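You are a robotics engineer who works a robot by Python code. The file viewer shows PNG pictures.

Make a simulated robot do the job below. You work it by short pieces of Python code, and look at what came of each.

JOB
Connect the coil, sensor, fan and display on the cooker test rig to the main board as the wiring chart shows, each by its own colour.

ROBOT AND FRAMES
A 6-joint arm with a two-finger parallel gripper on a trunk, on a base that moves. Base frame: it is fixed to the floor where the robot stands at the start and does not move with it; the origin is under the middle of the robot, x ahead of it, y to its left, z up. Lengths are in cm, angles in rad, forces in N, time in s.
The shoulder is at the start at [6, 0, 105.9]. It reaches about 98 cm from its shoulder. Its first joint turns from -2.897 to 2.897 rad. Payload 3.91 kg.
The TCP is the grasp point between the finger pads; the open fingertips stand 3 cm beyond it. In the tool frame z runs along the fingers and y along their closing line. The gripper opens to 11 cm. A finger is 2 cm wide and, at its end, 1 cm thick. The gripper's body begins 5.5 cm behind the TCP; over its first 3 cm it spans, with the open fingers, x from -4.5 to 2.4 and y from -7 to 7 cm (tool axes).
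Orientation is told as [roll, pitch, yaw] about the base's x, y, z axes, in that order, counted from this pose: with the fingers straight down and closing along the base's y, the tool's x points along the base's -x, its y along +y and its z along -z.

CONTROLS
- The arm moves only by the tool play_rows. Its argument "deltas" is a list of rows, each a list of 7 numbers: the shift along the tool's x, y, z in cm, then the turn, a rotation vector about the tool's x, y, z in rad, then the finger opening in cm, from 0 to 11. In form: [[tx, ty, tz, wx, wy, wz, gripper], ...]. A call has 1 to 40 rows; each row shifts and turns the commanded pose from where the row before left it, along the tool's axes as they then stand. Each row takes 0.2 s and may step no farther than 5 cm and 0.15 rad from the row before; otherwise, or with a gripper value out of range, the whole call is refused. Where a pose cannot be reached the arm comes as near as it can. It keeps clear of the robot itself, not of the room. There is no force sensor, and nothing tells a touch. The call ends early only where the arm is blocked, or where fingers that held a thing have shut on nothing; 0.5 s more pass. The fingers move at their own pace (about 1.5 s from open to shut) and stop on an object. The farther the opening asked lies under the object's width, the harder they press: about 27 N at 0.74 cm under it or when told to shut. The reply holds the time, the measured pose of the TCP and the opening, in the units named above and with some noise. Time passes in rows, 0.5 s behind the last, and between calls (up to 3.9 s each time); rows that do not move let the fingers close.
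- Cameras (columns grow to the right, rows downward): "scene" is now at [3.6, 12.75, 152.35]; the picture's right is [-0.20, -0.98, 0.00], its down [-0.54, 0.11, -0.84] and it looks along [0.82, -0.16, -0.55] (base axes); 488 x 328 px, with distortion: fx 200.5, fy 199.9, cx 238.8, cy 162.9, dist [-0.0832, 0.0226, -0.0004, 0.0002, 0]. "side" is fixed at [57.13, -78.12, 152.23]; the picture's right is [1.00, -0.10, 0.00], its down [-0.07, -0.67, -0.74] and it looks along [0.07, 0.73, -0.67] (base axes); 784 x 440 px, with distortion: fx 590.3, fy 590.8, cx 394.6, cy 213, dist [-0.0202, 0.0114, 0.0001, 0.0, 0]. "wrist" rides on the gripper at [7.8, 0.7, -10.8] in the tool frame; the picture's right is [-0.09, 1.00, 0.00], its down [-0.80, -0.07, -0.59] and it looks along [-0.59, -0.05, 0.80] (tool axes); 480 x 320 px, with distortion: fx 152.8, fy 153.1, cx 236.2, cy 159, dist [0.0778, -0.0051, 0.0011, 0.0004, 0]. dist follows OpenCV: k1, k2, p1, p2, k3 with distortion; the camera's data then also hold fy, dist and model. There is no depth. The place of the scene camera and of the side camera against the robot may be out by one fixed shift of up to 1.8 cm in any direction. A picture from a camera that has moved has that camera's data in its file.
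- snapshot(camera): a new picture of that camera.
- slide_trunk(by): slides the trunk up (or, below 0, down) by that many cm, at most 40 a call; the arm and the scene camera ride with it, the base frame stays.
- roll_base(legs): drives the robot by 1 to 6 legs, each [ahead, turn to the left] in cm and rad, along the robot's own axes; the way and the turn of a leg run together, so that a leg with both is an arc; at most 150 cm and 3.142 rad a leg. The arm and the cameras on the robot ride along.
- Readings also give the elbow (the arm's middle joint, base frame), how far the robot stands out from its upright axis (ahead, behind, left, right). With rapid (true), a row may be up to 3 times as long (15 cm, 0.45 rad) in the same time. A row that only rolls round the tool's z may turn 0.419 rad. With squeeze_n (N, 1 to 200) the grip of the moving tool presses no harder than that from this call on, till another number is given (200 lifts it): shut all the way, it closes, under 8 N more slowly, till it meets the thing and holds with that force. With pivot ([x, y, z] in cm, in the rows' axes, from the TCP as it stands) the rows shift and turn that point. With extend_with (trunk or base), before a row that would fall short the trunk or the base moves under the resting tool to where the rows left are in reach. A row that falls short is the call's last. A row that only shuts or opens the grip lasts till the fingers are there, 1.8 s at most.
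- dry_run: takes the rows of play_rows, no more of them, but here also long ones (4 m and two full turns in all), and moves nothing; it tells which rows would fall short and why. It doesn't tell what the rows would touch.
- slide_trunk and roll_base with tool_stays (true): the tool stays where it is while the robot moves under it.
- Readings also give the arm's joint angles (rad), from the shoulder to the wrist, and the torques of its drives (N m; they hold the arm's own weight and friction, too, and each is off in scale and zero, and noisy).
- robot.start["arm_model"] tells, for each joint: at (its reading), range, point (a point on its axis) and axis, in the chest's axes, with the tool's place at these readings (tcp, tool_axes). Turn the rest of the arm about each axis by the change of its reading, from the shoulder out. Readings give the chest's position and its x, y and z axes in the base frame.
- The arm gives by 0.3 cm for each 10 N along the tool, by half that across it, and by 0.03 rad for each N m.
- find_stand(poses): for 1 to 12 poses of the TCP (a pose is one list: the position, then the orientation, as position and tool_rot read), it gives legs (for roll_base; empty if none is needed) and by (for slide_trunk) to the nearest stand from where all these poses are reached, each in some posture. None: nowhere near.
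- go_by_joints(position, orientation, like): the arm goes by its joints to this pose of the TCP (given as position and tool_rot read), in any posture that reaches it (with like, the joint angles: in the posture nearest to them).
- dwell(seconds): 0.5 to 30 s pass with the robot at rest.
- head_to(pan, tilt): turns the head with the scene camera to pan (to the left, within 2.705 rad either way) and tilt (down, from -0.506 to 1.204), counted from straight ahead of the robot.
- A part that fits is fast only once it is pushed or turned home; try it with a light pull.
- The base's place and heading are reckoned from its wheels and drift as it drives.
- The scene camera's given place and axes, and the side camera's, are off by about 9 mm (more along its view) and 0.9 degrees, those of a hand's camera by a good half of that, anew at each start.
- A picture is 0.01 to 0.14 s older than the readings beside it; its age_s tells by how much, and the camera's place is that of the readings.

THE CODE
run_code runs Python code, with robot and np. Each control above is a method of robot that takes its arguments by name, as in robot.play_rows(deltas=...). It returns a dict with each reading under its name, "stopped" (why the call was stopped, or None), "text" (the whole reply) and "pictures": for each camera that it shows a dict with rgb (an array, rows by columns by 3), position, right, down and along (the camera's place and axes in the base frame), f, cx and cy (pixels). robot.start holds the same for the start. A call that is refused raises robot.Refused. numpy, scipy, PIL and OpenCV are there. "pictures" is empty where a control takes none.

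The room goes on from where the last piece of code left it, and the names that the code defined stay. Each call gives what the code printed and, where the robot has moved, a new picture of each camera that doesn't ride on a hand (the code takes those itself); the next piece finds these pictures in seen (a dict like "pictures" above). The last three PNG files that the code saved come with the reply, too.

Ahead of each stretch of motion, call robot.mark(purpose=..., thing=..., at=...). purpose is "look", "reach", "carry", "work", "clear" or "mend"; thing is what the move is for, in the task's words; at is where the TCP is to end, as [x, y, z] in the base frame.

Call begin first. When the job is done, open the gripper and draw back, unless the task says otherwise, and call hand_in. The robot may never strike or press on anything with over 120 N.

Request:
begin()

```text
The code runs in /workdir/runs/start0.
time: 0.0
position: [34.93, -33.04, 105.78]
tool_rot: [0.001, 0.0, 0.0]
opening: 10.99
joint angles: [0.85, 0.194, 0.0, 1.986, 0.0, 0.962, -0.85]
joint torques: [0.67, -13.44, 0.3, -8.27, -0.18, 0.01, -0.09]
elbow: [13.47, -8.52, 144.34]
trunk travel left (down, up): [-48.4, 12.6]
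robot x, y, heading: [0.0, -0.12, -0.002]
stands out: [40.8, 26.0, 26.3, 40.0]
chest position: [0.09, -0.03, 105.82]
chest axes: [[1.0, 0.0, -0.0001], [0.0, 1.0, 0.0], [0.0001, 0.0, 1.0]]
head pan, tilt: [-0.197, 0.581]
at 0 s; pictures: scene, side
```

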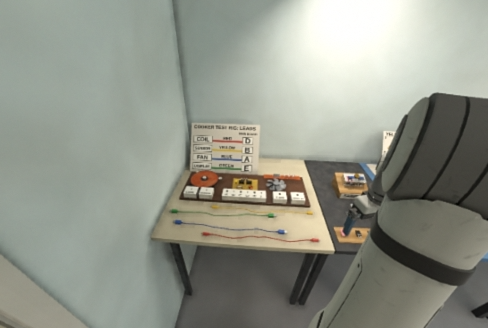

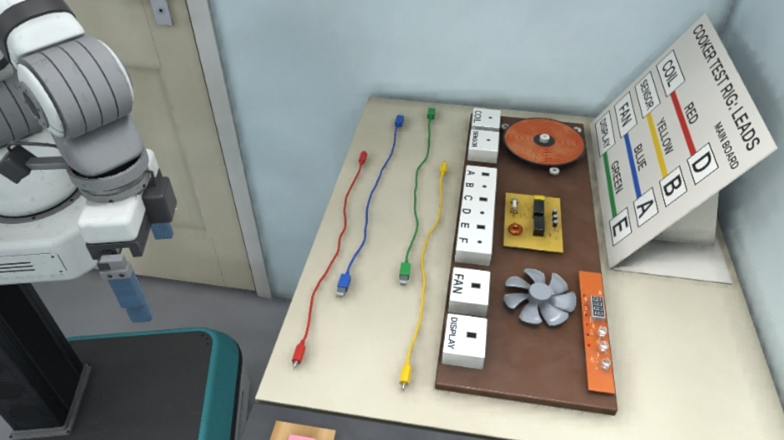

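```python
import cv2, numpy as np
from PIL import Image
print(robot.start.keys())
print(robot.start['arm_model'])
print(robot.start['text'])
P={}
for c in ['scene','side','wrist']:
    r=robot.snapshot(camera=c)
    P[c]=r['pictures'][c]
    print(c,{k:v for k,v in P[c].items() if k!='rgb'})
def save(img,name,box=None,s=3):
    im=Image.fromarray(img)
    if box: im=im.crop(box)
    im=im.resize((int(im.width*s),int(im.height*s)),Image.BICUBIC); im.save(name)
save(P['side']['rgb'],'a.png',(250,80,630,420),4)
save(P['scene']['rgb'],'b.png',(140,110,350,260),6)
save(P['wrist']['rgb'],'c.png',None,2.5)
```

```text
dict_keys(['stopped', 'text', 'time', 'position', 'tool_rot', 'opening', 'joint angles', 'joint torques', 'elbow', 'trunk travel left (down, up)', 'robot x, y, heading', 'stands out', 'chest position', 'chest axes', 'head pan, tilt', 'pictures', 'arm_model'])
{'at': [0.85032, 0.19408, 0.0, 1.98653, 0.0, 0.96098, -0.85015], 'range': [[-2.86234, 2.86234], [-1.46608, 2.05949], [0.0, 0.0], [0.03491, 2.56563], [-2.86234, 2.86234], [-2.00713, 2.00713], [-3.00197, 3.00197]], 'point': [[6.0, 0.0, -15.98], [5.99, 0.0, 0.02], [7.52, -1.74, 11.79], [13.53, -8.58, 38.54], [21.36, -17.5, 34.86], [34.97, -33.0, 20.45], [34.97, -33.0, 13.45]], 'axis': [[0.0001, 0.0, -1.0], [0.7514, 0.6598, 0.0], [0.0, 0.0, 0.0], [0.7514, 0.6598, 0.0], [0.5409, -0.616, -0.5727], [0.7514, 0.6598, 0.0], [0.0, 0.0, -1.0]], 'slides': [False, False, False, False, False, False, False], 'tcp': [34.97, -33.0, -0.05], 'tool_axes': [[-1.0, 0.0, 0.0], [0.0, 1.0, 0.0], [0.0, 0.0, -1.0]]}
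time: 0.0
position: [34.93, -33.04, 105.78]
tool_rot: [0.001, 0.0, 0.0]
opening: 10.99
joint angles: [0.85, 0.194, 0.0, 1.986, 0.0, 0.962, -0.85]
joint torques: [0.67, -13.44, 0.3, -8.27, -0.18, 0.01, -0.09]
elbow: [13.47, -8.52, 144.34]
trunk travel left (down, up): [-48.4, 12.6]
robot x, y, heading: [0.0, -0.12, -0.002]
stands out: [40.8, 26.0, 26.3, 40.0]
chest position: [0.09, -0.03, 105.82]
chest axes: [[1.0, 0.0, -0.0001], [0.0, 1.0, 0.0], [0.0001, 0.0, 1.0]]
head pan, tilt: [-0.197, 0.581]
scene {'position': array([  3.6 ,  12.75, 152.35]), 'right': array([-0.1956, -0.9807,  0.    ]), 'down': array([-0.5386,  0.1075, -0.8357]), 'along': array([ 0.8195, -0.1635, -0.5493]), 'f': 200.5, 'cx': 238.8, 'cy': 162.9, 'fy': 199.9, 'dist': array([-0.0832,  0.0226, -0.0004,  0.0002,  0.    ]), 'model': 'radial', 'age_s': 0.099}
side {'position': array([ 57.13, -78.12, 152.23]), 'right': array([ 0.9951, -0.0993,  0.    ]), 'down': array([-0.067 , -0.6712, -0.7383]), 'along': array([ 0.0733,  0.7346, -0.6745]), 'f': 590.3, 'cx': 394.6, 'cy': 213.0, 'fy': 590.8, 'dist': array([-0.0202,  0.0114,  0.0001,  0.    ,  0.    ]), 'model': 'radial', 'age_s': 0.102}
wrist {'position': array([ 27.17, -32.19, 116.55]), 'right': array([8.740e-02, 9.962e-01, 3.000e-04]), 'down': array([ 0.8006, -0.0704,  0.595 ]), 'along': array([ 0.5927, -0.0518, -0.8038]), 'f': 152.8, 'cx': 236.2, 'cy': 159.0, 'fy': 153.1, 'dist': array([ 0.0778, -0.0051,  0.0011,  0.0004,  0.    ]), 'model': 'radial', 'age_s': 0.108}
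at 0 s; pictures: a.png, b.png, c.png
```

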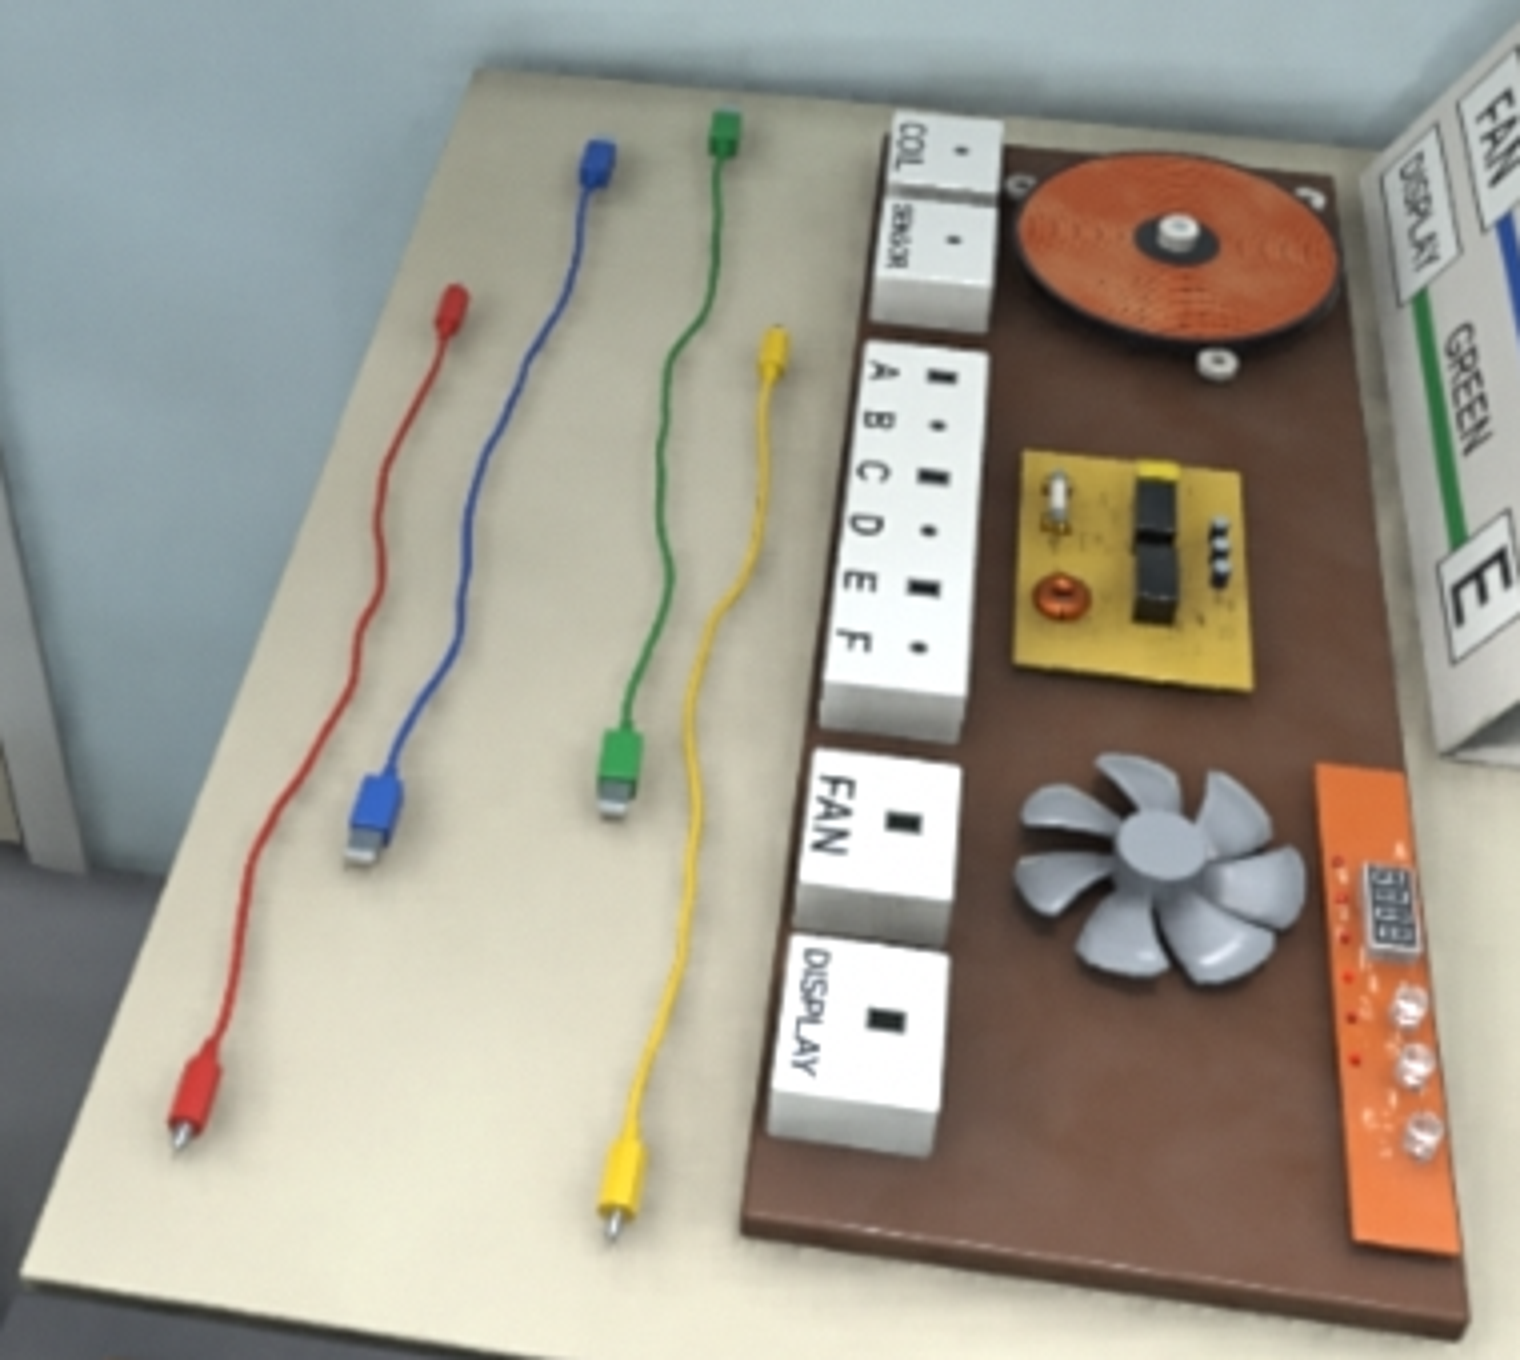

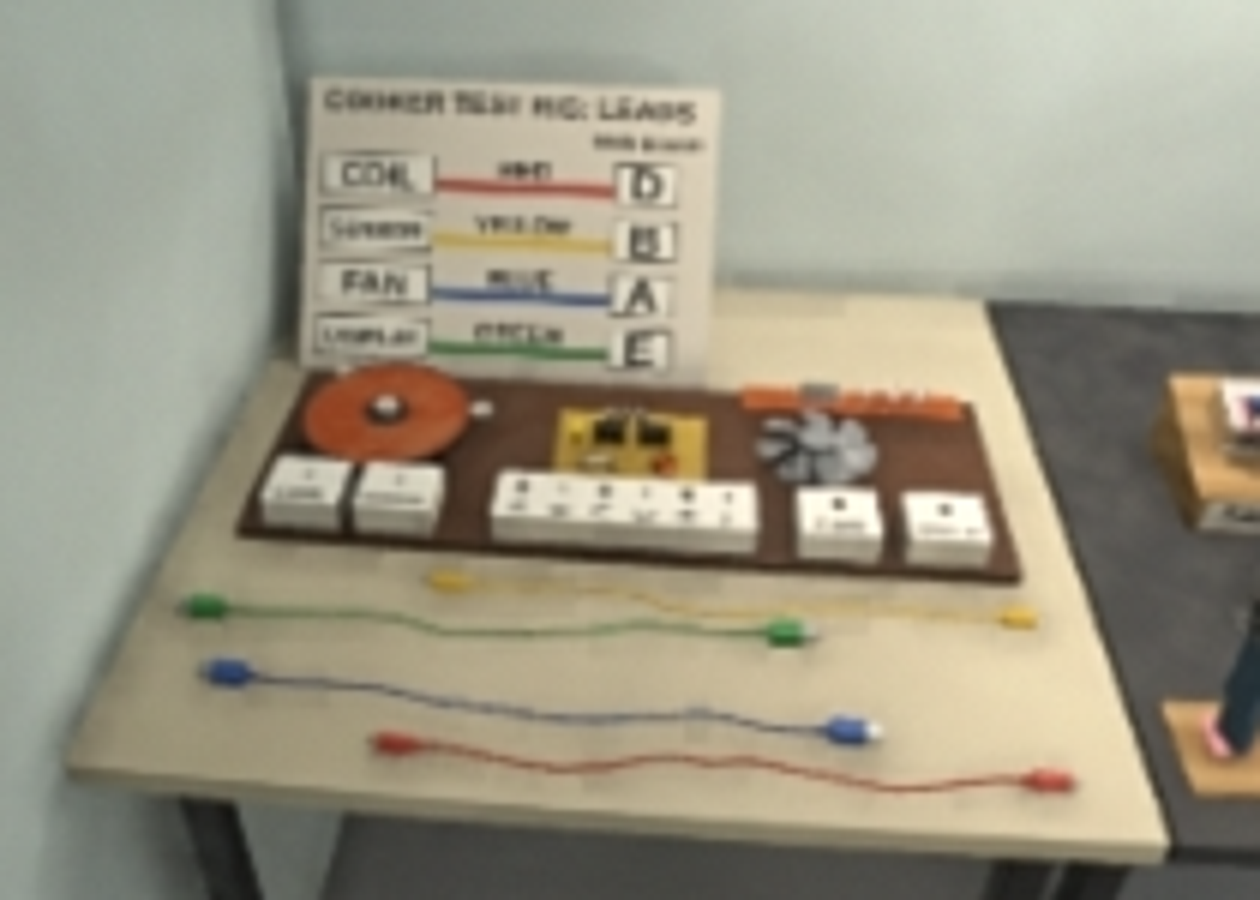

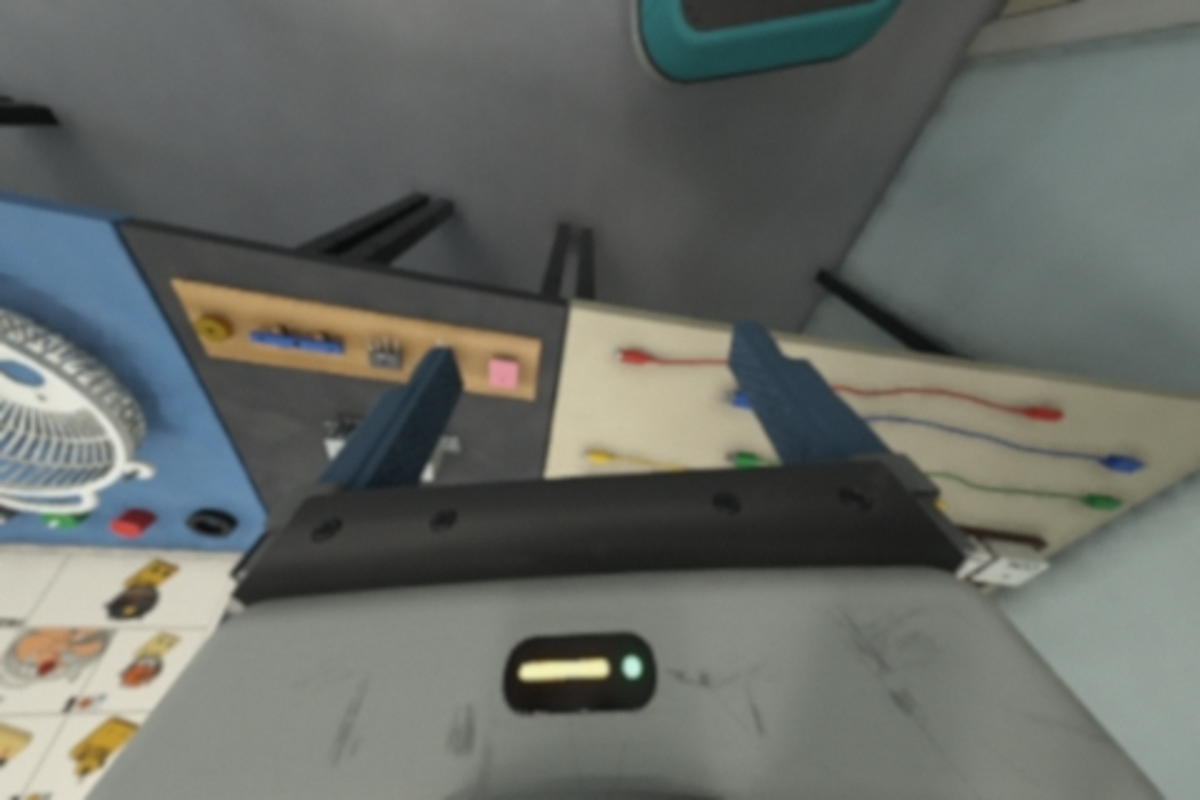

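```python
from scipy.spatial.transform import Rotation as Rot
from scipy.optimize import least_squares
np.set_printoptions(precision=3,suppress=True,linewidth=150)
def snap(c,n=6):
    ims=[];rs=[]
    for i in range(n):
        r=robot.snapshot(camera=c); p=r['pictures'][c]; ims.append(p['rgb'].astype(float)); rs.append(r)
    p=dict(p); p['f32']=np.mean(ims,0); p['rgb']=np.clip(p['f32']+.5,0,255).astype(np.uint8)
    for k in ['position','right','down','along']:
        p[k]=np.mean([r['pictures'][c][k] for r in rs],0)
    p['rs']=[{k:v for k,v in r.items() if k!='pictures'} for r in rs]
    return p
def KD(p): return np.array([[p['f'],0,p['cx']],[0,p['fy'],p['cy']],[0,0,1]]),np.array(p['dist'],float)
def Rc(p):
    M=np.array([p['right'],p['down'],p['along']]).T
    u,s,vt=np.linalg.svd(M); return u@vt
def ray(p,uv):
    K,D=KD(p)
    x=cv2.undistortPointsIter(np.array([[uv]],float),K,D,None,None,(3,100,1e-9))[0,0]
    d=Rc(p)@np.array([x[0],x[1],1]); return np.array(p['position']),d/np.linalg.norm(d)
def proj(p,X):
    K,D=KD(p); X=np.atleast_2d(np.array(X,float))
    Y=(X-p['position'])@Rc(p)
    return cv2.projectPoints(Y,np.zeros(3),np.zeros(3),K,D)[0][:,0].squeeze()
def onz(p,uv,z):
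    o,d=ray(p,uv); return o+d*(z-o[2])/d[2]
def tri(obs):
    A=np.zeros((3,3));b=np.zeros(3);rs=[ray(p,uv) for p,uv in obs]
    for o,d in rs:
        M=np.eye(3)-np.outer(d,d);A+=M;b+=M@o
    X=np.linalg.solve(A,b)
    return X,[round(float(np.linalg.norm(np.cross(X-o,d))),2) for o,d in rs]
import time
t=time.time()
S0=snap('side',10);C0=snap('scene',10);W0=snap('wrist',10)
print(time.time()-t)
print(W0['rs'][0])
print(W0['rs'][1])
sa=lambda x,y:(250+(x+.5)/4-.5,80+(y+.5)/4-.5)
sb=lambda x,y:(140+(x+.5)/6-.5,110+(y+.5)/6-.5)
sc=lambda x,y:((x+.5)/2.5-.5,(y+.5)/2.5-.5)
pts={'COIL':((961,150),(311,473)),'SENSOR':((953,239),(401,478)),'A':((942,376),(522,486)),'B':((937,425),(563,488)),'C':((933,477),(604,490)),'D':((928,530),(645,492)),'E':((923,587),(687,495)),'F':((918,647),(729,497)),'FAN':((903,822),(839,503)),'DISP':((886,1020),(945,509)),
'redL':((452,308),(394,743)),'redR':((195,1093),(1050,780)),'blueL':((598,162),(228,672)),'blueR':((376,806),(848,730)),'greenL':((725,132),(206,606)),'greenR':((620,760),(785,632)),'yelL':((773,348),(449,580)),'yelR':((622,1180),(1019,618)),
'tblFL':((478,70),(68,765)),'tblFR':((22,1275),(1168,848)),'brdFR':((742,1212),(1022,572)),'brdBR':((1468,1318),(975,402))}
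for k,(a,b) in pts.items():
    print(k,*tri([(S0,sa(*a)),(C0,sb(*b))]))
save(S0['rgb'],'a.png',(280,240,440,400),8)
save(S0['rgb'],'b.png',(345,95,505,215),8)
```

```text
10.288050651550293
{'stopped': None, 'text': 'taken', 'taken': ''}
{'stopped': None, 'text': 'taken', 'taken': ''}
COIL [86.361 21.581 84.863] [0.58, 0.58]
SENSOR [84.253 13.955 84.844] [0.59, 0.59]
A [81.545  3.873 84.561] [0.59, 0.59]
B [80.591  0.486 84.562] [0.58, 0.58]
C [79.696 -2.893 84.515] [0.57, 0.57]
D [78.758 -6.243 84.523] [0.58, 0.58]
E [77.8   -9.642 84.468] [0.62, 0.62]
F [ 76.869 -13.053  84.46 ] [0.64, 0.64]
FAN [ 74.426 -21.961  84.335] [0.67, 0.67]
DISP [ 72.085 -30.571  84.117] [0.67, 0.67]
redL [59.841 16.426 80.798] [0.46, 0.46]
redR [ 47.832 -28.255  80.186] [0.48, 0.48]
blueL [68.474 28.402 80.975] [0.43, 0.43]
blueR [ 54.774 -15.746  80.564] [0.55, 0.55]
greenL [75.68  30.469 81.06 ] [0.45, 0.45]
greenR [ 64.726 -14.306  80.551] [0.57, 0.57]
yelL [75.073 11.007 81.135] [0.61, 0.61]
yelR [ 62.591 -33.387  80.107] [0.62, 0.62]
tblFL [62.67  39.646 80.12 ] [0.54, 0.54]
tblFR [ 41.839 -34.197  78.904] [0.54, 0.54]
brdFR [ 66.486 -35.54   80.971] [0.57, 0.57]
brdBR [ 89.235 -42.175  81.161] [0.86, 0.86]
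at 0 s; pictures: a.png, b.png
```

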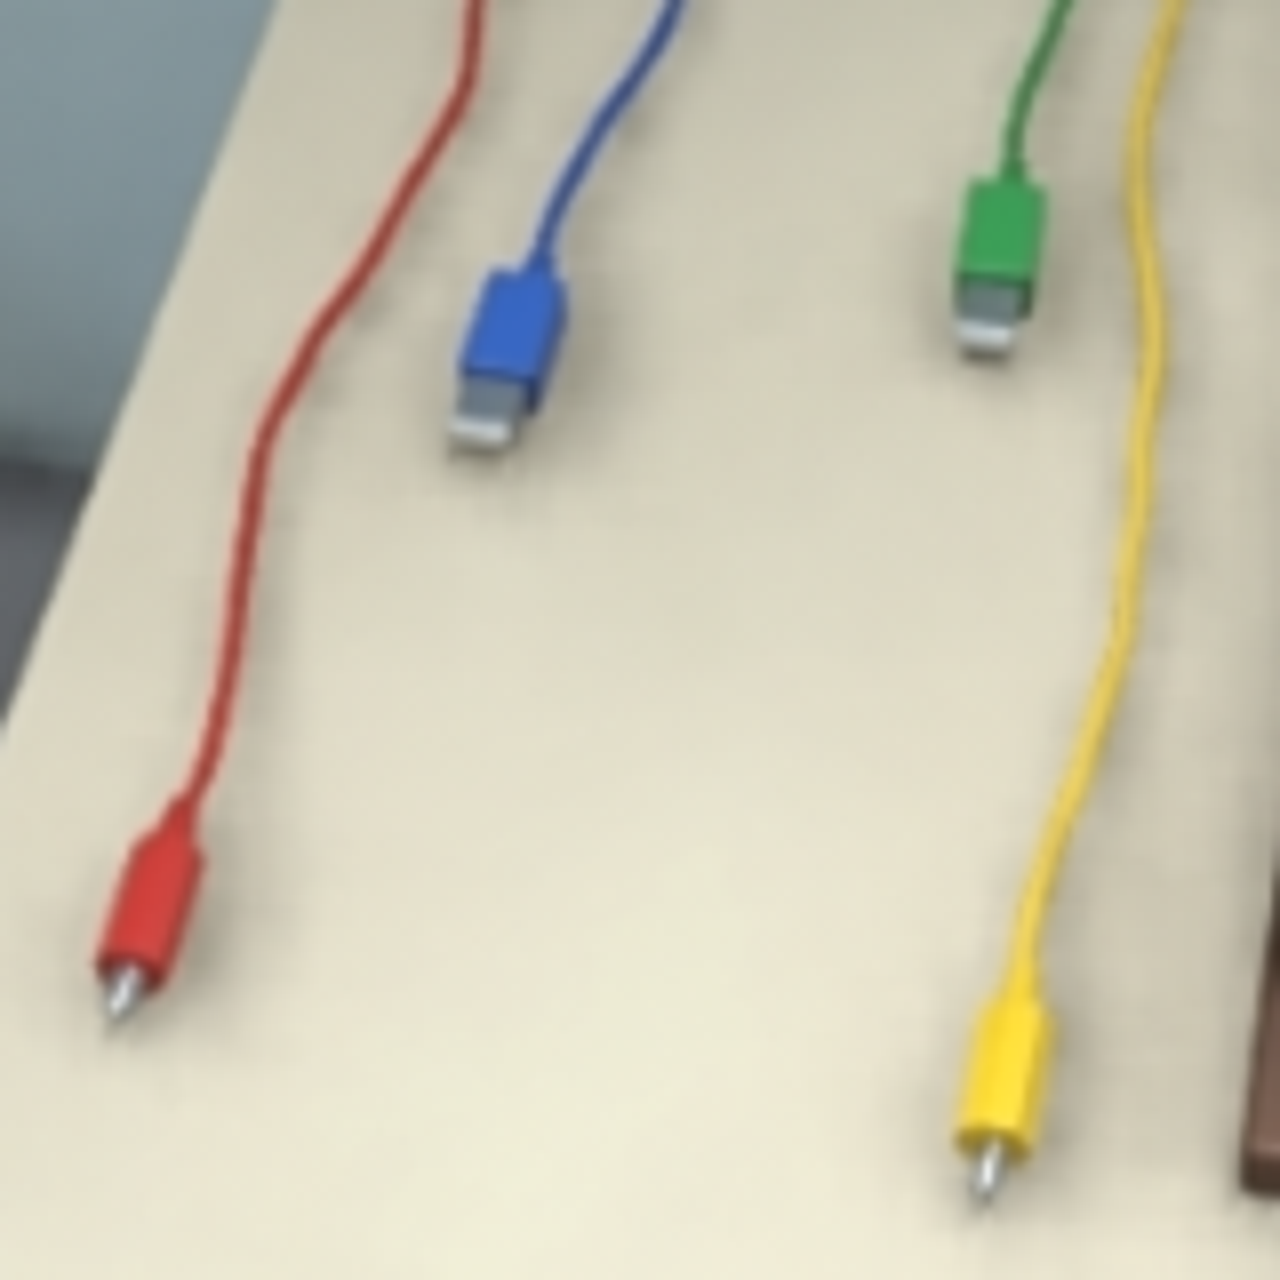

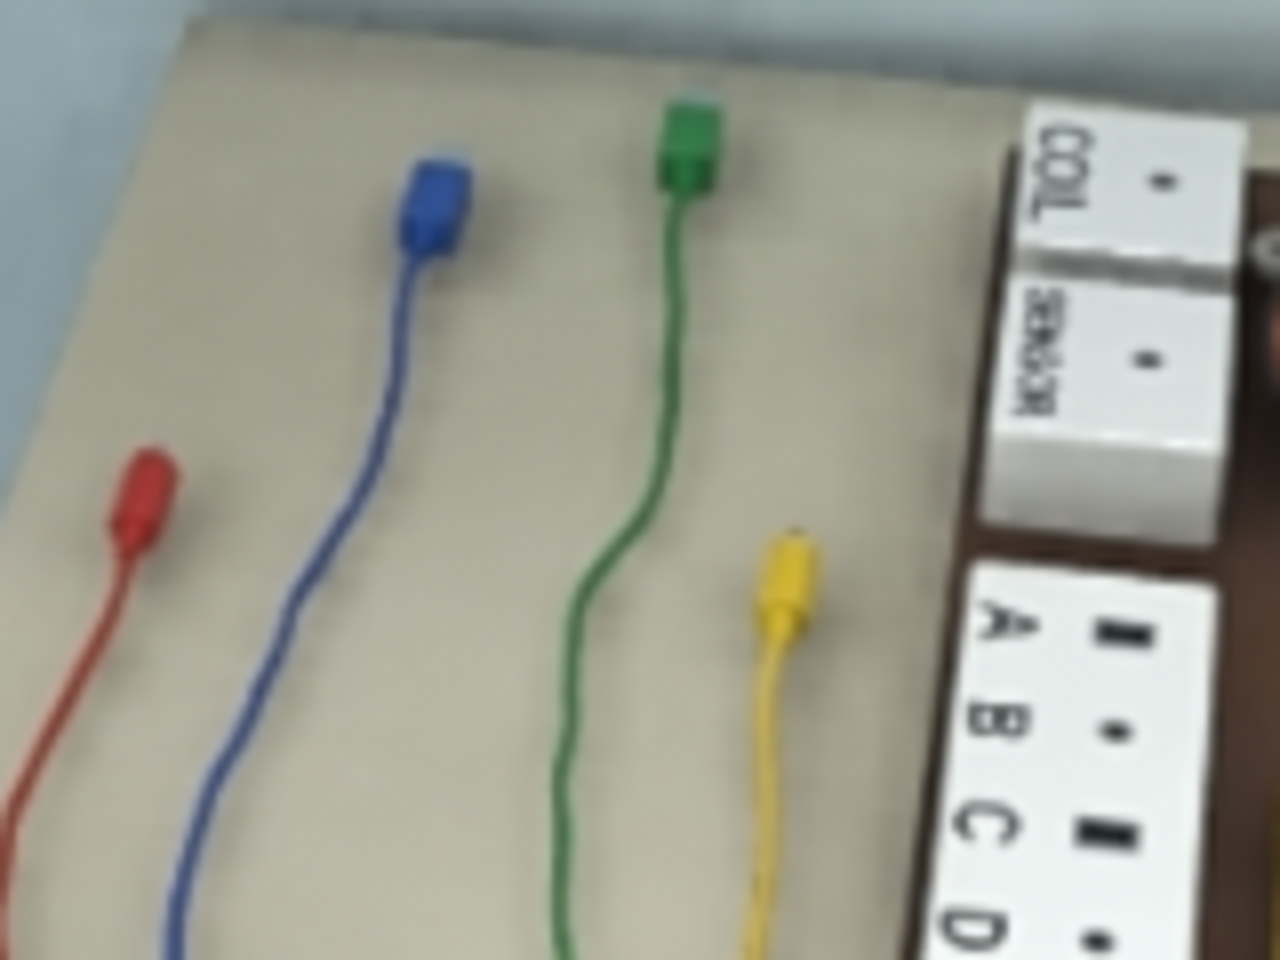

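```python
for i in range(3):
    p=robot.snapshot(camera='wrist')['pictures']['wrist']; print(p['position'],p['along'],np.std(p['rgb']-W0['f32']))
th=-0.267; U=np.array([np.cos(th),np.sin(th),0]);V=np.array([-np.sin(th),np.cos(th),0]);Z=np.array([0,0,1.])
T=np.array([U,V,Z]).T
for uv in [(175,327),(185,290),(196,250)]:
    print('wall foot scene',onz(C0,uv,0)@T)
print('wall foot side',onz(S0,(285,298),0)@T)
for uv in [(962,66),(805,328)]:
    print('wall foot wrist',onz(W0,sc(*uv),0)@T)
print('base',[onz(S0,(240,350),z) for z in (20,25,30,35)],[onz(W0,sc(760,76),z) for z in (20,25,30,35)])
save(S0['rgb'],'a.png',(0,100,240,340),5)
save(W0['rgb'],'b.png',(100,100,400,240),5)
save(C0['rgb'],'c.png',(320,170,400,250),10)
print(proj(W0,[[34.95,-33-5.5,102.78],[34.95,-33+5.5,102.78],[33.95,-33-5.5,102.78],[33.95,-33+5.5,102.78],[35.95,-33-5.5,102.78],[35.95,-33+5.5,102.78]]))
```

```text
[ 27.17 -32.19 116.55] [ 0.593 -0.052 -0.804] 2.768514569355556
[ 27.17 -32.19 116.55] [ 0.593 -0.052 -0.804] 2.5086580614858933
[ 27.17 -32.19 116.55] [ 0.593 -0.052 -0.804] 1.7881787159624134
wall foot scene [39.885 56.406  0.   ]
wall foot scene [62.634 56.31   0.   ]
wall foot scene [95.23  56.051  0.   ]
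wall foot side [19.144 56.921  0.   ]
wall foot wrist [16.553 54.935  0.   ]
wall foot wrist [79.01  55.198  0.   ]
base [array([25.332, 16.386, 20.   ]), array([26.534, 12.812, 25.   ]), array([27.737,  9.238, 30.   ]), array([28.939,  5.665, 35.   ])] [array([26.524, -0.457, 20.   ]), array([26.558, -2.101, 25.   ]), array([26.591, -3.744, 30.   ]), array([26.625, -5.387, 35.   ])]
[[182.136 144.347]
 [289.728 136.023]
 [179.073 135.712]
 [291.061 126.699]
 [184.947 152.334]
 [288.523 144.62 ]]
at 0 s; pictures: a.png, b.png, c.png
```

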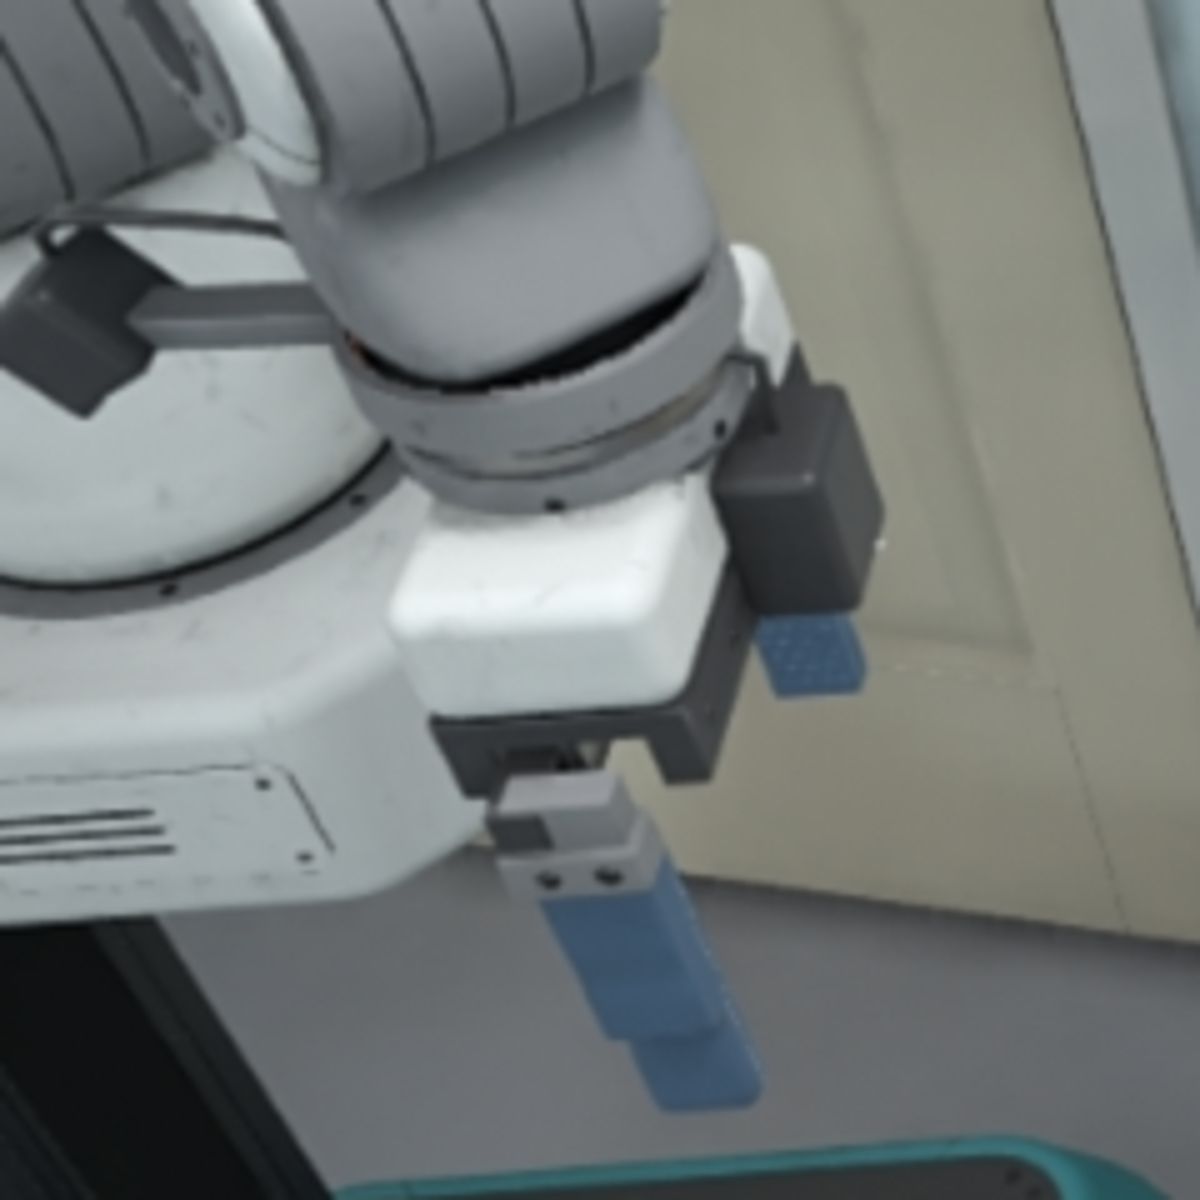

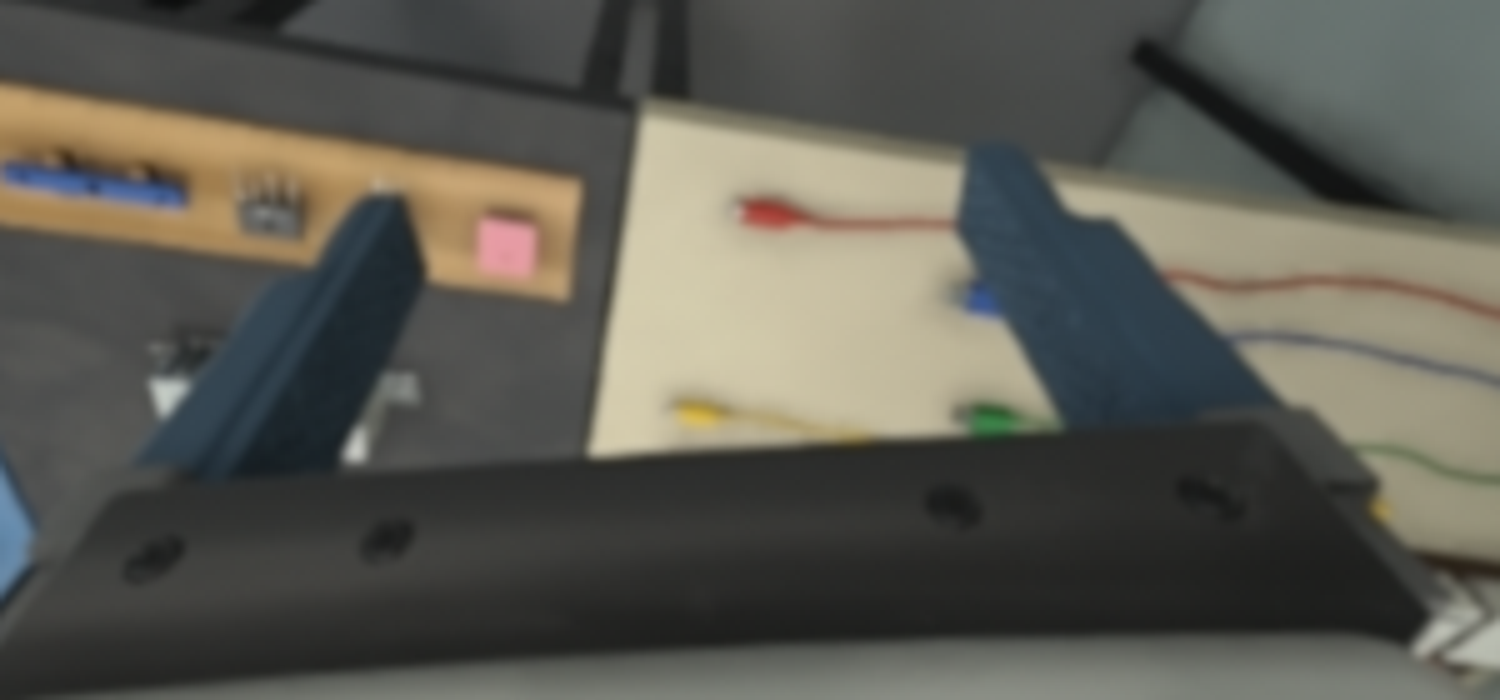

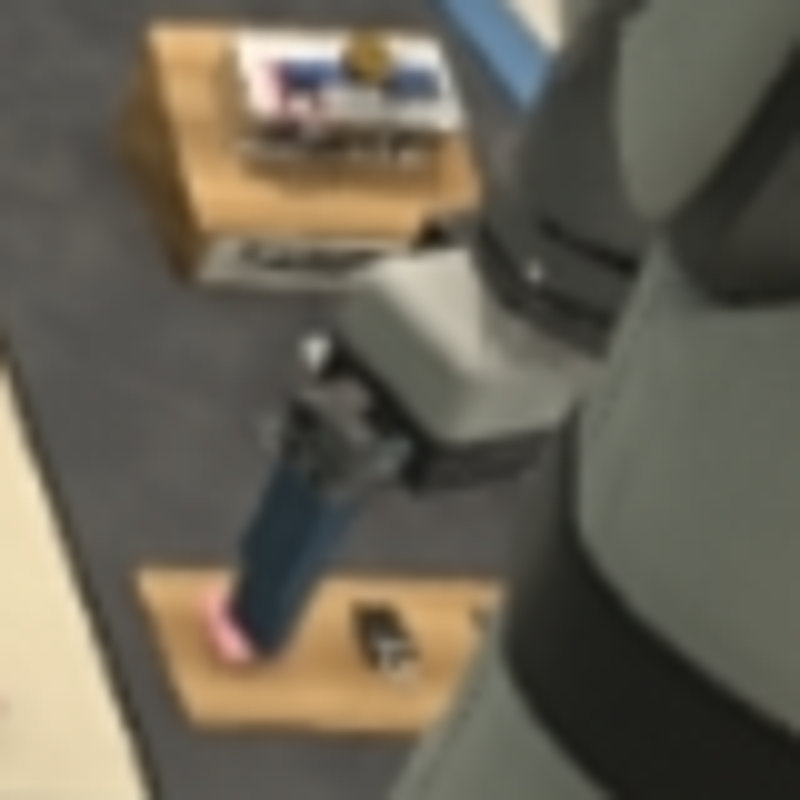

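```python
AM=robot.start['arm_model']
q0=np.array(AM['at']);QR=np.array(AM['range']);PT=np.array(AM['point']);AX=np.array(AM['axis'])
def fk(q,full=False):
    R=np.eye(3);t=np.zeros(3);ps=[];axs=[]
    for i in range(7):
        ps.append(R@PT[i]+t);axs.append(R@AX[i])
        if i==2: continue
        Ri=cv2.Rodrigues(AX[i]/np.linalg.norm(AX[i])*(q[i]-q0[i]))[0]
        t=t+R@(PT[i]-Ri@PT[i]);R=R@Ri
    p=R@np.array(AM['tcp'])+t;Rt=R@np.array(AM['tool_axes']).T
    return (p,Rt,np.array(ps),np.array(axs)) if full else (p,Rt)
def rv(R): return Rot.from_matrix(R).as_rotvec()
def RV(w): return Rot.from_rotvec(w).as_matrix()
def ik(p,R,q):
    q=np.array(q,float)
    for it in range(40):
        pp,RR,ps,axs=fk(q,True)
        e=np.r_[(p-pp)/30,rv(R@RR.T)]
        if np.linalg.norm(e)<1e-5:break
        J=np.vstack([np.cross(axs,pp-ps).T/30,axs.T])
        q+=J.T@np.linalg.solve(J@J.T+1e-4*np.eye(6),e)
    return q,np.linalg.norm(e)
R0=np.diag([-1.,1,-1])
def Rtool(rpy): return Rot.from_euler('xyz',rpy).as_matrix()@R0
def rpyof(R): return Rot.from_matrix(R@R0.T).as_euler('xyz')
def Rpick(d,al):
    z=np.cos(al)*d-np.sin(al)*Z;x=np.sin(al)*d+np.cos(al)*Z;return np.array([x,np.cross(z,x),z]).T
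def Rins(l,al):
    z=-np.cos(al)*Z-np.sin(al)*l;x=-np.sin(al)*Z+np.cos(al)*l;return np.array([x,np.cross(z,x),z]).T
def W(u,v,z): return T@np.array([u,v,z],float)
a4=np.radians(40);a5=np.radians(50)
seq=[('gL',W(65,49.4,80.5),Rpick(V,a4)),('E',W(77.6,11.2,86),Rins(V,a4)),('bL',W(58.5,45.5,80.5),Rpick(V,a4)),('A',W(77.6,25.3,86),Rins(V,a4)),
('mid',W(65,12,95),Rins(-U,0)),('bR',W(57,-.7,80.5),Rpick(-V,a4)),('FAN',W(77.6,-1.5,86),Rins(-V,a4)),('gR',W(66,3.3,80.5),Rpick(-V,a4)),('DISP',W(77.6,-10.5,86),Rins(-V,a4)),
('yR',W(69,-15.7,80.5),Rpick(-V,a5)),('B',W(77.6,21.7,86),Rins(-U,a5)),('rR',W(53.6,-14.6,80.5),Rpick(-V,a4)),('D',W(77.6,14.8,86),Rins(-U,a4)),('yL',W(69.5,30.4,80.5),Rpick(V,a5)),('SEN',W(77.6,35.7,86),Rins(-U,a5)),('rL',W(53.4,31.6,80.5),Rpick(V,a4)),('COIL',W(77.6,43.6,86),Rins(-U,a4))]
for ch in ([16,0,105.8],[20,0,105.8]):
    ch=np.array(ch);q=q0.copy();p,R=fk(q);print(ch)
    for n,g,Rg in seq:
        pg=g-2.2*Rg[:,2]-ch;w=rv(R.T@Rg);mm=9;m6=9
        for s in np.linspace(0,1,25):
            q,e=ik(p+(pg-p)*s,R@RV(w*s),q);mm=min(mm,np.delete(np.minimum(q-QR[:,0],QR[:,1]-q),2).min());m6=min(m6,abs(q[5]))
        p,R=pg,Rg
        ps=fk(q,True)[2]
        print(n,q.round(2),round(e,3),'margin',round(mm,2),'sing',round(m6,2),'elbow',((ps[3]+ch)@T).round(0),'wrist',((ps[5]+ch)@T).round(0))
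# gripper rail width
Rs=Rtool(robot.start['tool_rot']);ps_=np.array(robot.start['position'])
for uv in [(123,198),(353,184)]:
    print((onz(W0,uv,105.78+5.5)-ps_)@Rs)
```

```text
[ 16.    0.  105.8]
gL [-0.27  0.89  0.    1.86  1.75  0.73  0.51] 0.0 margin 0.47 sing 0.73 elbow [ 50.  23. 128.] wrist [65. 32. 95.]
E [-0.07  0.86  0.    1.57 -0.74  1.11  2.39] 0.0 margin 0.61 sing 0.51 elbow [ 52.  17. 129.] wrist [ 78.  26. 103.]
bL [-0.27  0.82  0.    2.11  1.93  0.78  0.27] 0.0 margin 0.46 sing 0.44 elbow [ 48.  22. 130.] wrist [59. 28. 95.]
A [-0.28  0.99  0.    1.3  -0.6   1.32  2.41] 0.0 margin 0.46 sing 0.44 elbow [ 52.  24. 125.] wrist [ 78.  40. 103.]
mid [0.13 0.33 0.   2.07 0.   0.74 0.14] 0.0 margin 0.49 sing 0.66 elbow [ 38.   8. 142.] wrist [ 65.  12. 118.]
bR [-0.03  0.78  0.    2.29 -1.21  0.9  -0.1 ] 0.0 margin 0.28 sing 0.74 elbow [ 51.  15. 132.] wrist [57. 17. 95.]
FAN [ 0.64  0.87  0.    1.54  0.72  1.14 -2.39] 0.0 margin 0.28 sing 0.46 elbow [ 52.  -6. 129.] wrist [ 78. -16. 103.]
gR [-0.05  0.85  0.    1.99 -1.05  1.   -0.34] 0.0 margin 0.57 sing 0.55 elbow [ 52.  16. 129.] wrist [66. 21. 95.]
DISP [ 0.77  0.95  0.    1.37  0.63  1.27 -2.41] 0.0 margin 0.56 sing 0.54 elbow [ 52. -11. 126.] wrist [ 78. -25. 103.]
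yR [ 0.41  0.8   0.    1.97 -1.28  0.73 -0.57] 0.0 margin 0.59 sing 0.54 elbow [ 52.   1. 131.] wrist [69. -1. 98.]
B [-0.12  0.67  0.    2.18 -2.61  0.61  2.95] 0.0 margin 0.05 sing 0.13 elbow [ 47.  16. 135.] wrist [ 60.  22. 101.]
rR [ 0.36  0.76  0.    2.42 -1.7   0.88  0.05] 0.0 margin 0.05 sing 0.23 elbow [ 51.   3. 132.] wrist [54.  3. 95.]
D [ 0.05  0.61  0.    2.17 -2.73  0.35  2.92] 0.0 margin 0.09 sing 0.14 elbow [ 47.  11. 137.] wrist [ 63.  15. 103.]
yL [0.06 0.81 0.   1.94 1.3  0.71 0.61] 0.0 margin 0.08 sing 0.06 elbow [ 52.  12. 131.] wrist [69. 16. 98.]
SEN [-0.39  0.75  0.    1.95 -2.11  0.57  2.65] 0.0 margin 0.35 sing 0.16 elbow [ 45.  24. 133.] wrist [ 60.  36. 101.]
rL [ 0.01  0.76  0.    2.4  -1.3  -0.88  3.11] 0.0 margin -0.39 sing 0.03 elbow [ 51.  13. 132.] wrist [53. 14. 95.]
COIL [-0.47  0.8   0.    1.71 -4.55 -0.45  5.14] 0.0 margin -2.14 sing 0.19 elbow [ 44.  27. 131.] wrist [ 63.  44. 103.]
[ 20.    0.  105.8]
gL [-0.3   0.85  0.    1.99  1.87  0.75  0.38] 0.0 margin 0.41 sing 0.75 elbow [ 53.  24. 129.] wrist [65. 32. 95.]
E [-0.08  0.79  0.    1.72 -0.77  1.05  2.46] 0.0 margin 0.55 sing 0.45 elbow [ 54.  17. 131.] wrist [ 78.  26. 103.]
bL [-0.3   0.79  0.    2.22  2.04  0.81  0.15] 0.0 margin 0.34 sing 0.39 elbow [ 51.  24. 131.] wrist [59. 28. 95.]
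A [-0.29  0.9   0.    1.48 -0.61  1.25  2.48] 0.0 margin 0.34 sing 0.38 elbow [ 54.  25. 128.] wrist [ 78.  40. 103.]
mid [0.14 0.25 0.   2.19 0.   0.7  0.13] 0.0 margin 0.37 sing 0.61 elbow [ 39.   9. 144.] wrist [ 65.  12. 118.]
bR [-0.03  0.76  0.    2.4  -1.29  0.87  0.02] 0.0 margin 0.17 sing 0.7 elbow [ 54.  16. 132.] wrist [57. 17. 95.]
FAN [ 0.68  0.82  0.    1.67  0.72  1.1  -2.47] 0.0 margin 0.17 sing 0.39 elbow [ 54.  -6. 130.] wrist [ 78. -16. 103.]
gR [-0.06  0.82  0.    2.11 -1.09  0.96 -0.25] 0.0 margin 0.44 sing 0.48 elbow [ 55.  17. 130.] wrist [66. 21. 95.]
DISP [ 0.81  0.89  0.    1.5   0.62  1.23 -2.48] 0.0 margin 0.43 sing 0.47 elbow [ 54. -11. 128.] wrist [ 78. -25. 103.]
yR [ 0.45  0.76  0.    2.09 -1.4   0.7  -0.46] 0.0 margin 0.48 sing 0.48 elbow [ 55.   1. 132.] wrist [69. -1. 98.]
B [-0.13  0.63  0.    2.3  -2.65  0.68  3.01] 0.0 margin -0.01 sing 0.14 elbow [ 50.  17. 136.] wrist [ 60.  22. 101.]
rR [ 0.41  0.76  0.    2.52 -1.83  0.9   0.18] 0.0 margin -0.01 sing 0.25 elbow [ 55.   3. 132.] wrist [54.  3. 95.]
D [ 0.06  0.56  0.    2.29 -2.81  0.41  2.99] 0.0 margin 0.01 sing 0.16 elbow [ 49.  12. 138.] wrist [ 63.  15. 103.]
yL [0.07 0.77 0.   2.07 1.4  0.69 0.48] 0.0 margin -0.07 sing 0.02 elbow [ 55.  13. 132.] wrist [69. 16. 98.]
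SEN [-0.42  0.7   0.    2.07 -2.16  0.62  2.75] 0.0 margin 0.23 sing 0.1 elbow [ 47.  25. 134.] wrist [ 60.  36. 101.]
rL [ 0.01  0.76  0.    2.51 -4.36  0.91  6.13] 0.0 margin -3.12 sing 0.06 elbow [ 54.  14. 132.] wrist [53. 14. 95.]
COIL [-0.5   0.74  0.    1.83 -7.81  0.46  8.45] 0.0 margin -5.45 sing 0.12 elbow [ 47.  28. 133.] wrist [ 63.  44. 103.]
[ 1.955 -5.361 -5.505]
[ 1.964  5.802 -5.494]
at 0 s; pictures: none, as the robot has not moved
```

```python
def evalstand(ch,verbose=False):
    ch=np.array(ch);q=q0.copy();p,R=fk(q);M=9;S=9;EL=9
    for n,g,Rg in seq:
        pg=g-2.2*Rg[:,2]-ch;w=rv(R.T@Rg);mm=9;m6=9
        for s in np.linspace(0,1,15):
            q,e=ik(p+(pg-p)*s+Z*8*np.sin(np.pi*s),R@RV(w*s),q);mm=min(mm,np.delete(np.minimum(q-QR[:,0],QR[:,1]-q),2).min());m6=min(m6,abs(q[5]));EL=min(EL,q[3])
        p,R=pg,Rg;M=min(M,mm);S=min(S,m6)
        ps=fk(q,True)[2]
        if verbose: print(n,q.round(2),round(e,3),'margin',round(mm,2),'sing',round(m6,2),'elbow',((ps[3]+ch)@T).round(0),'wrist',((ps[5]+ch)@T).round(0))
    return round(M,2),round(S,2),round(EL,2)
for x in (10,13,16):
    for z in (90,82,75):
        print(x,z,evalstand([x,0,z]))
evalstand([14,0,78],True)
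```

```text
10 90 (np.float64(0.27), np.float64(0.2), np.float64(0.88))
10 82 (np.float64(0.18), np.float64(0.3), np.float64(0.71))
10 75 (np.float64(-0.04), np.float64(0.4), np.float64(0.37))
13 90 (np.float64(0.18), np.float64(0.18), np.float64(1.07))
13 82 (np.float64(0.24), np.float64(0.3), np.float64(0.94))
13 75 (np.float64(0.1), np.float64(0.39), np.float64(0.75))
16 90 (np.float64(0.1), np.float64(0.16), np.float64(1.23))
16 82 (np.float64(0.17), np.float64(0.3), np.float64(1.12))
16 75 (np.float64(0.18), np.float64(0.38), np.float64(0.96))
gL [-0.26  0.43  0.    1.73  1.13  0.82  1.35] 0.0 margin 0.58 sing 0.82 elbow [ 37.  15. 113.] wrist [65. 32. 95.]
E [-0.07  0.58  0.    1.25 -0.65  1.58  2.  ] 0.0 margin 0.42 sing 0.82 elbow [ 43.  14. 109.] wrist [ 78.  26. 103.]
bL [-0.26  0.27  0.    1.98  1.2   0.79  1.23] 0.0 margin 0.43 sing 0.79 elbow [ 32.  12. 116.] wrist [58. 28. 95.]
A [-0.27  0.77  0.    0.92 -0.6   1.81  2.07] 0.0 margin 0.2 sing 0.79 elbow [ 46.  21. 104.] wrist [ 78.  40. 103.]
mid [0.12 0.13 0.   1.53 0.   1.48 0.15] 0.0 margin 0.2 sing 1.48 elbow [ 28.   7. 117.] wrist [ 65.  12. 118.]
bR [-0.03  0.14  0.    2.16 -0.86  1.3  -0.83] 0.0 margin 0.28 sing 1.3 elbow [ 28.   8. 117.] wrist [57. 17. 95.]
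FAN [ 0.62  0.59  0.    1.24  0.65  1.59 -2.  ] 0.0 margin 0.4 sing 1.27 elbow [ 43.  -3. 109.] wrist [ 78. -16. 103.]
gR [-0.05  0.35  0.    1.86 -0.84  1.38 -0.89] 0.0 margin 0.42 sing 1.34 elbow [ 36.  11. 114.] wrist [66. 21. 95.]
DISP [ 0.75  0.7   0.    1.05  0.62  1.73 -2.06] 0.0 margin 0.28 sing 1.32 elbow [ 45.  -8. 106.] wrist [ 78. -25. 103.]
yR [ 0.39  0.34  0.    1.8  -0.81  1.07 -1.27] 0.0 margin 0.28 sing 1.07 elbow [ 36.   3. 114.] wrist [69. -1. 98.]
B [-0.11  0.17  0.    1.95 -1.02  0.34  1.25] 0.0 margin 0.62 sing 0.34 elbow [ 29.   9. 117.] wrist [ 60.  22. 101.]
rR [ 0.34  0.03  0.    2.3  -1.06  1.07 -0.97] 0.0 margin 0.26 sing 0.34 elbow [ 24.   5. 118.] wrist [54.  3. 95.]
D [ 0.05  0.16  0.    1.88 -0.33  0.43  0.47] 0.0 margin 0.26 sing 0.43 elbow [ 29.   7. 117.] wrist [ 63.  15. 103.]
yL [0.06 0.36 0.   1.76 0.82 1.03 1.33] 0.0 margin 0.68 sing 0.43 elbow [ 37.   9. 114.] wrist [69. 16. 98.]
SEN [-0.37  0.33  0.    1.73 -1.02  0.56  1.39] 0.0 margin 0.81 sing 0.56 elbow [ 33.  15. 115.] wrist [ 60.  36. 101.]
rL [0.01 0.05 0.   2.28 1.15 0.95 1.04] 0.0 margin 0.29 sing 0.56 elbow [ 25.   7. 118.] wrist [53. 14. 95.]
COIL [-0.45  0.48  0.    1.42 -0.64  0.79  1.07] 0.0 margin 0.29 sing 0.79 elbow [ 36.  20. 112.] wrist [ 63.  44. 103.]
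at 0 s; pictures: none, as the robot has not moved
```

```python
robot.mark(purpose='reach',thing='green lead, left plug',at=[50,-33,105.8])
r=robot.roll_base(legs=[[15,0]]);print(r['text'])
VW=[]
def views(tag,r,n=4):
    d={'tag':tag,'r':{k:v for k,v in r.items() if k!='pictures'},'w':snap('wrist',n),'s':snap('side',n),'c':snap('scene',n)}
    VW.append(d);return d
views('rolled',r)
r=robot.slide_trunk(by=-26,tool_stays=True);print(r['text'])
d=views('low',r)
save(d['w']['rgb'],'a.png',None,3)
```

```text
time: 1.8
position: [50.07, -32.93, 105.93]
tool_rot: [0.001, 0.0, 0.0]
opening: 10.99
joint angles: [0.85, 0.194, 0.0, 1.986, 0.0, 0.962, -0.85]
joint torques: [0.65, -13.69, 0.21, -7.97, -0.2, 0.0, -0.13]
elbow: [28.58, -8.68, 144.37]
trunk travel left (down, up): [-48.4, 12.6]
robot x, y, heading: [15.4, 0.17, 0.001]
stands out: [40.8, 26.0, 26.3, 40.0]
chest position: [15.2, 0.02, 105.9]
chest axes: [[1.0, 0.0001, -0.0004], [-0.0001, 1.0, 0.0], [0.0004, 0.0, 1.0]]
head pan, tilt: [-0.197, 0.581]
time: 6.2
position: [50.07, -33.1, 106.04]
tool_rot: [0.001, 0.0, 0.0]
opening: 10.99
joint angles: [0.85, 0.091, 0.0, 1.395, 0.0, 1.656, -0.85]
joint torques: [0.24, -12.3, 0.85, -8.85, -0.16, -0.05, -0.11]
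elbow: [25.89, -5.36, 119.58]
trunk travel left (down, up): [-22.4, 38.6]
robot x, y, heading: [15.4, 0.17, 0.001]
stands out: [40.5, 26.0, 26.3, 40.0]
chest position: [15.03, -0.01, 79.94]
chest axes: [[1.0, 0.0, 0.0], [0.0, 1.0, 0.0], [0.0, 0.0, 1.0]]
head pan, tilt: [-0.197, 0.581]
at 6 s; pictures: scene, side, a.png
```

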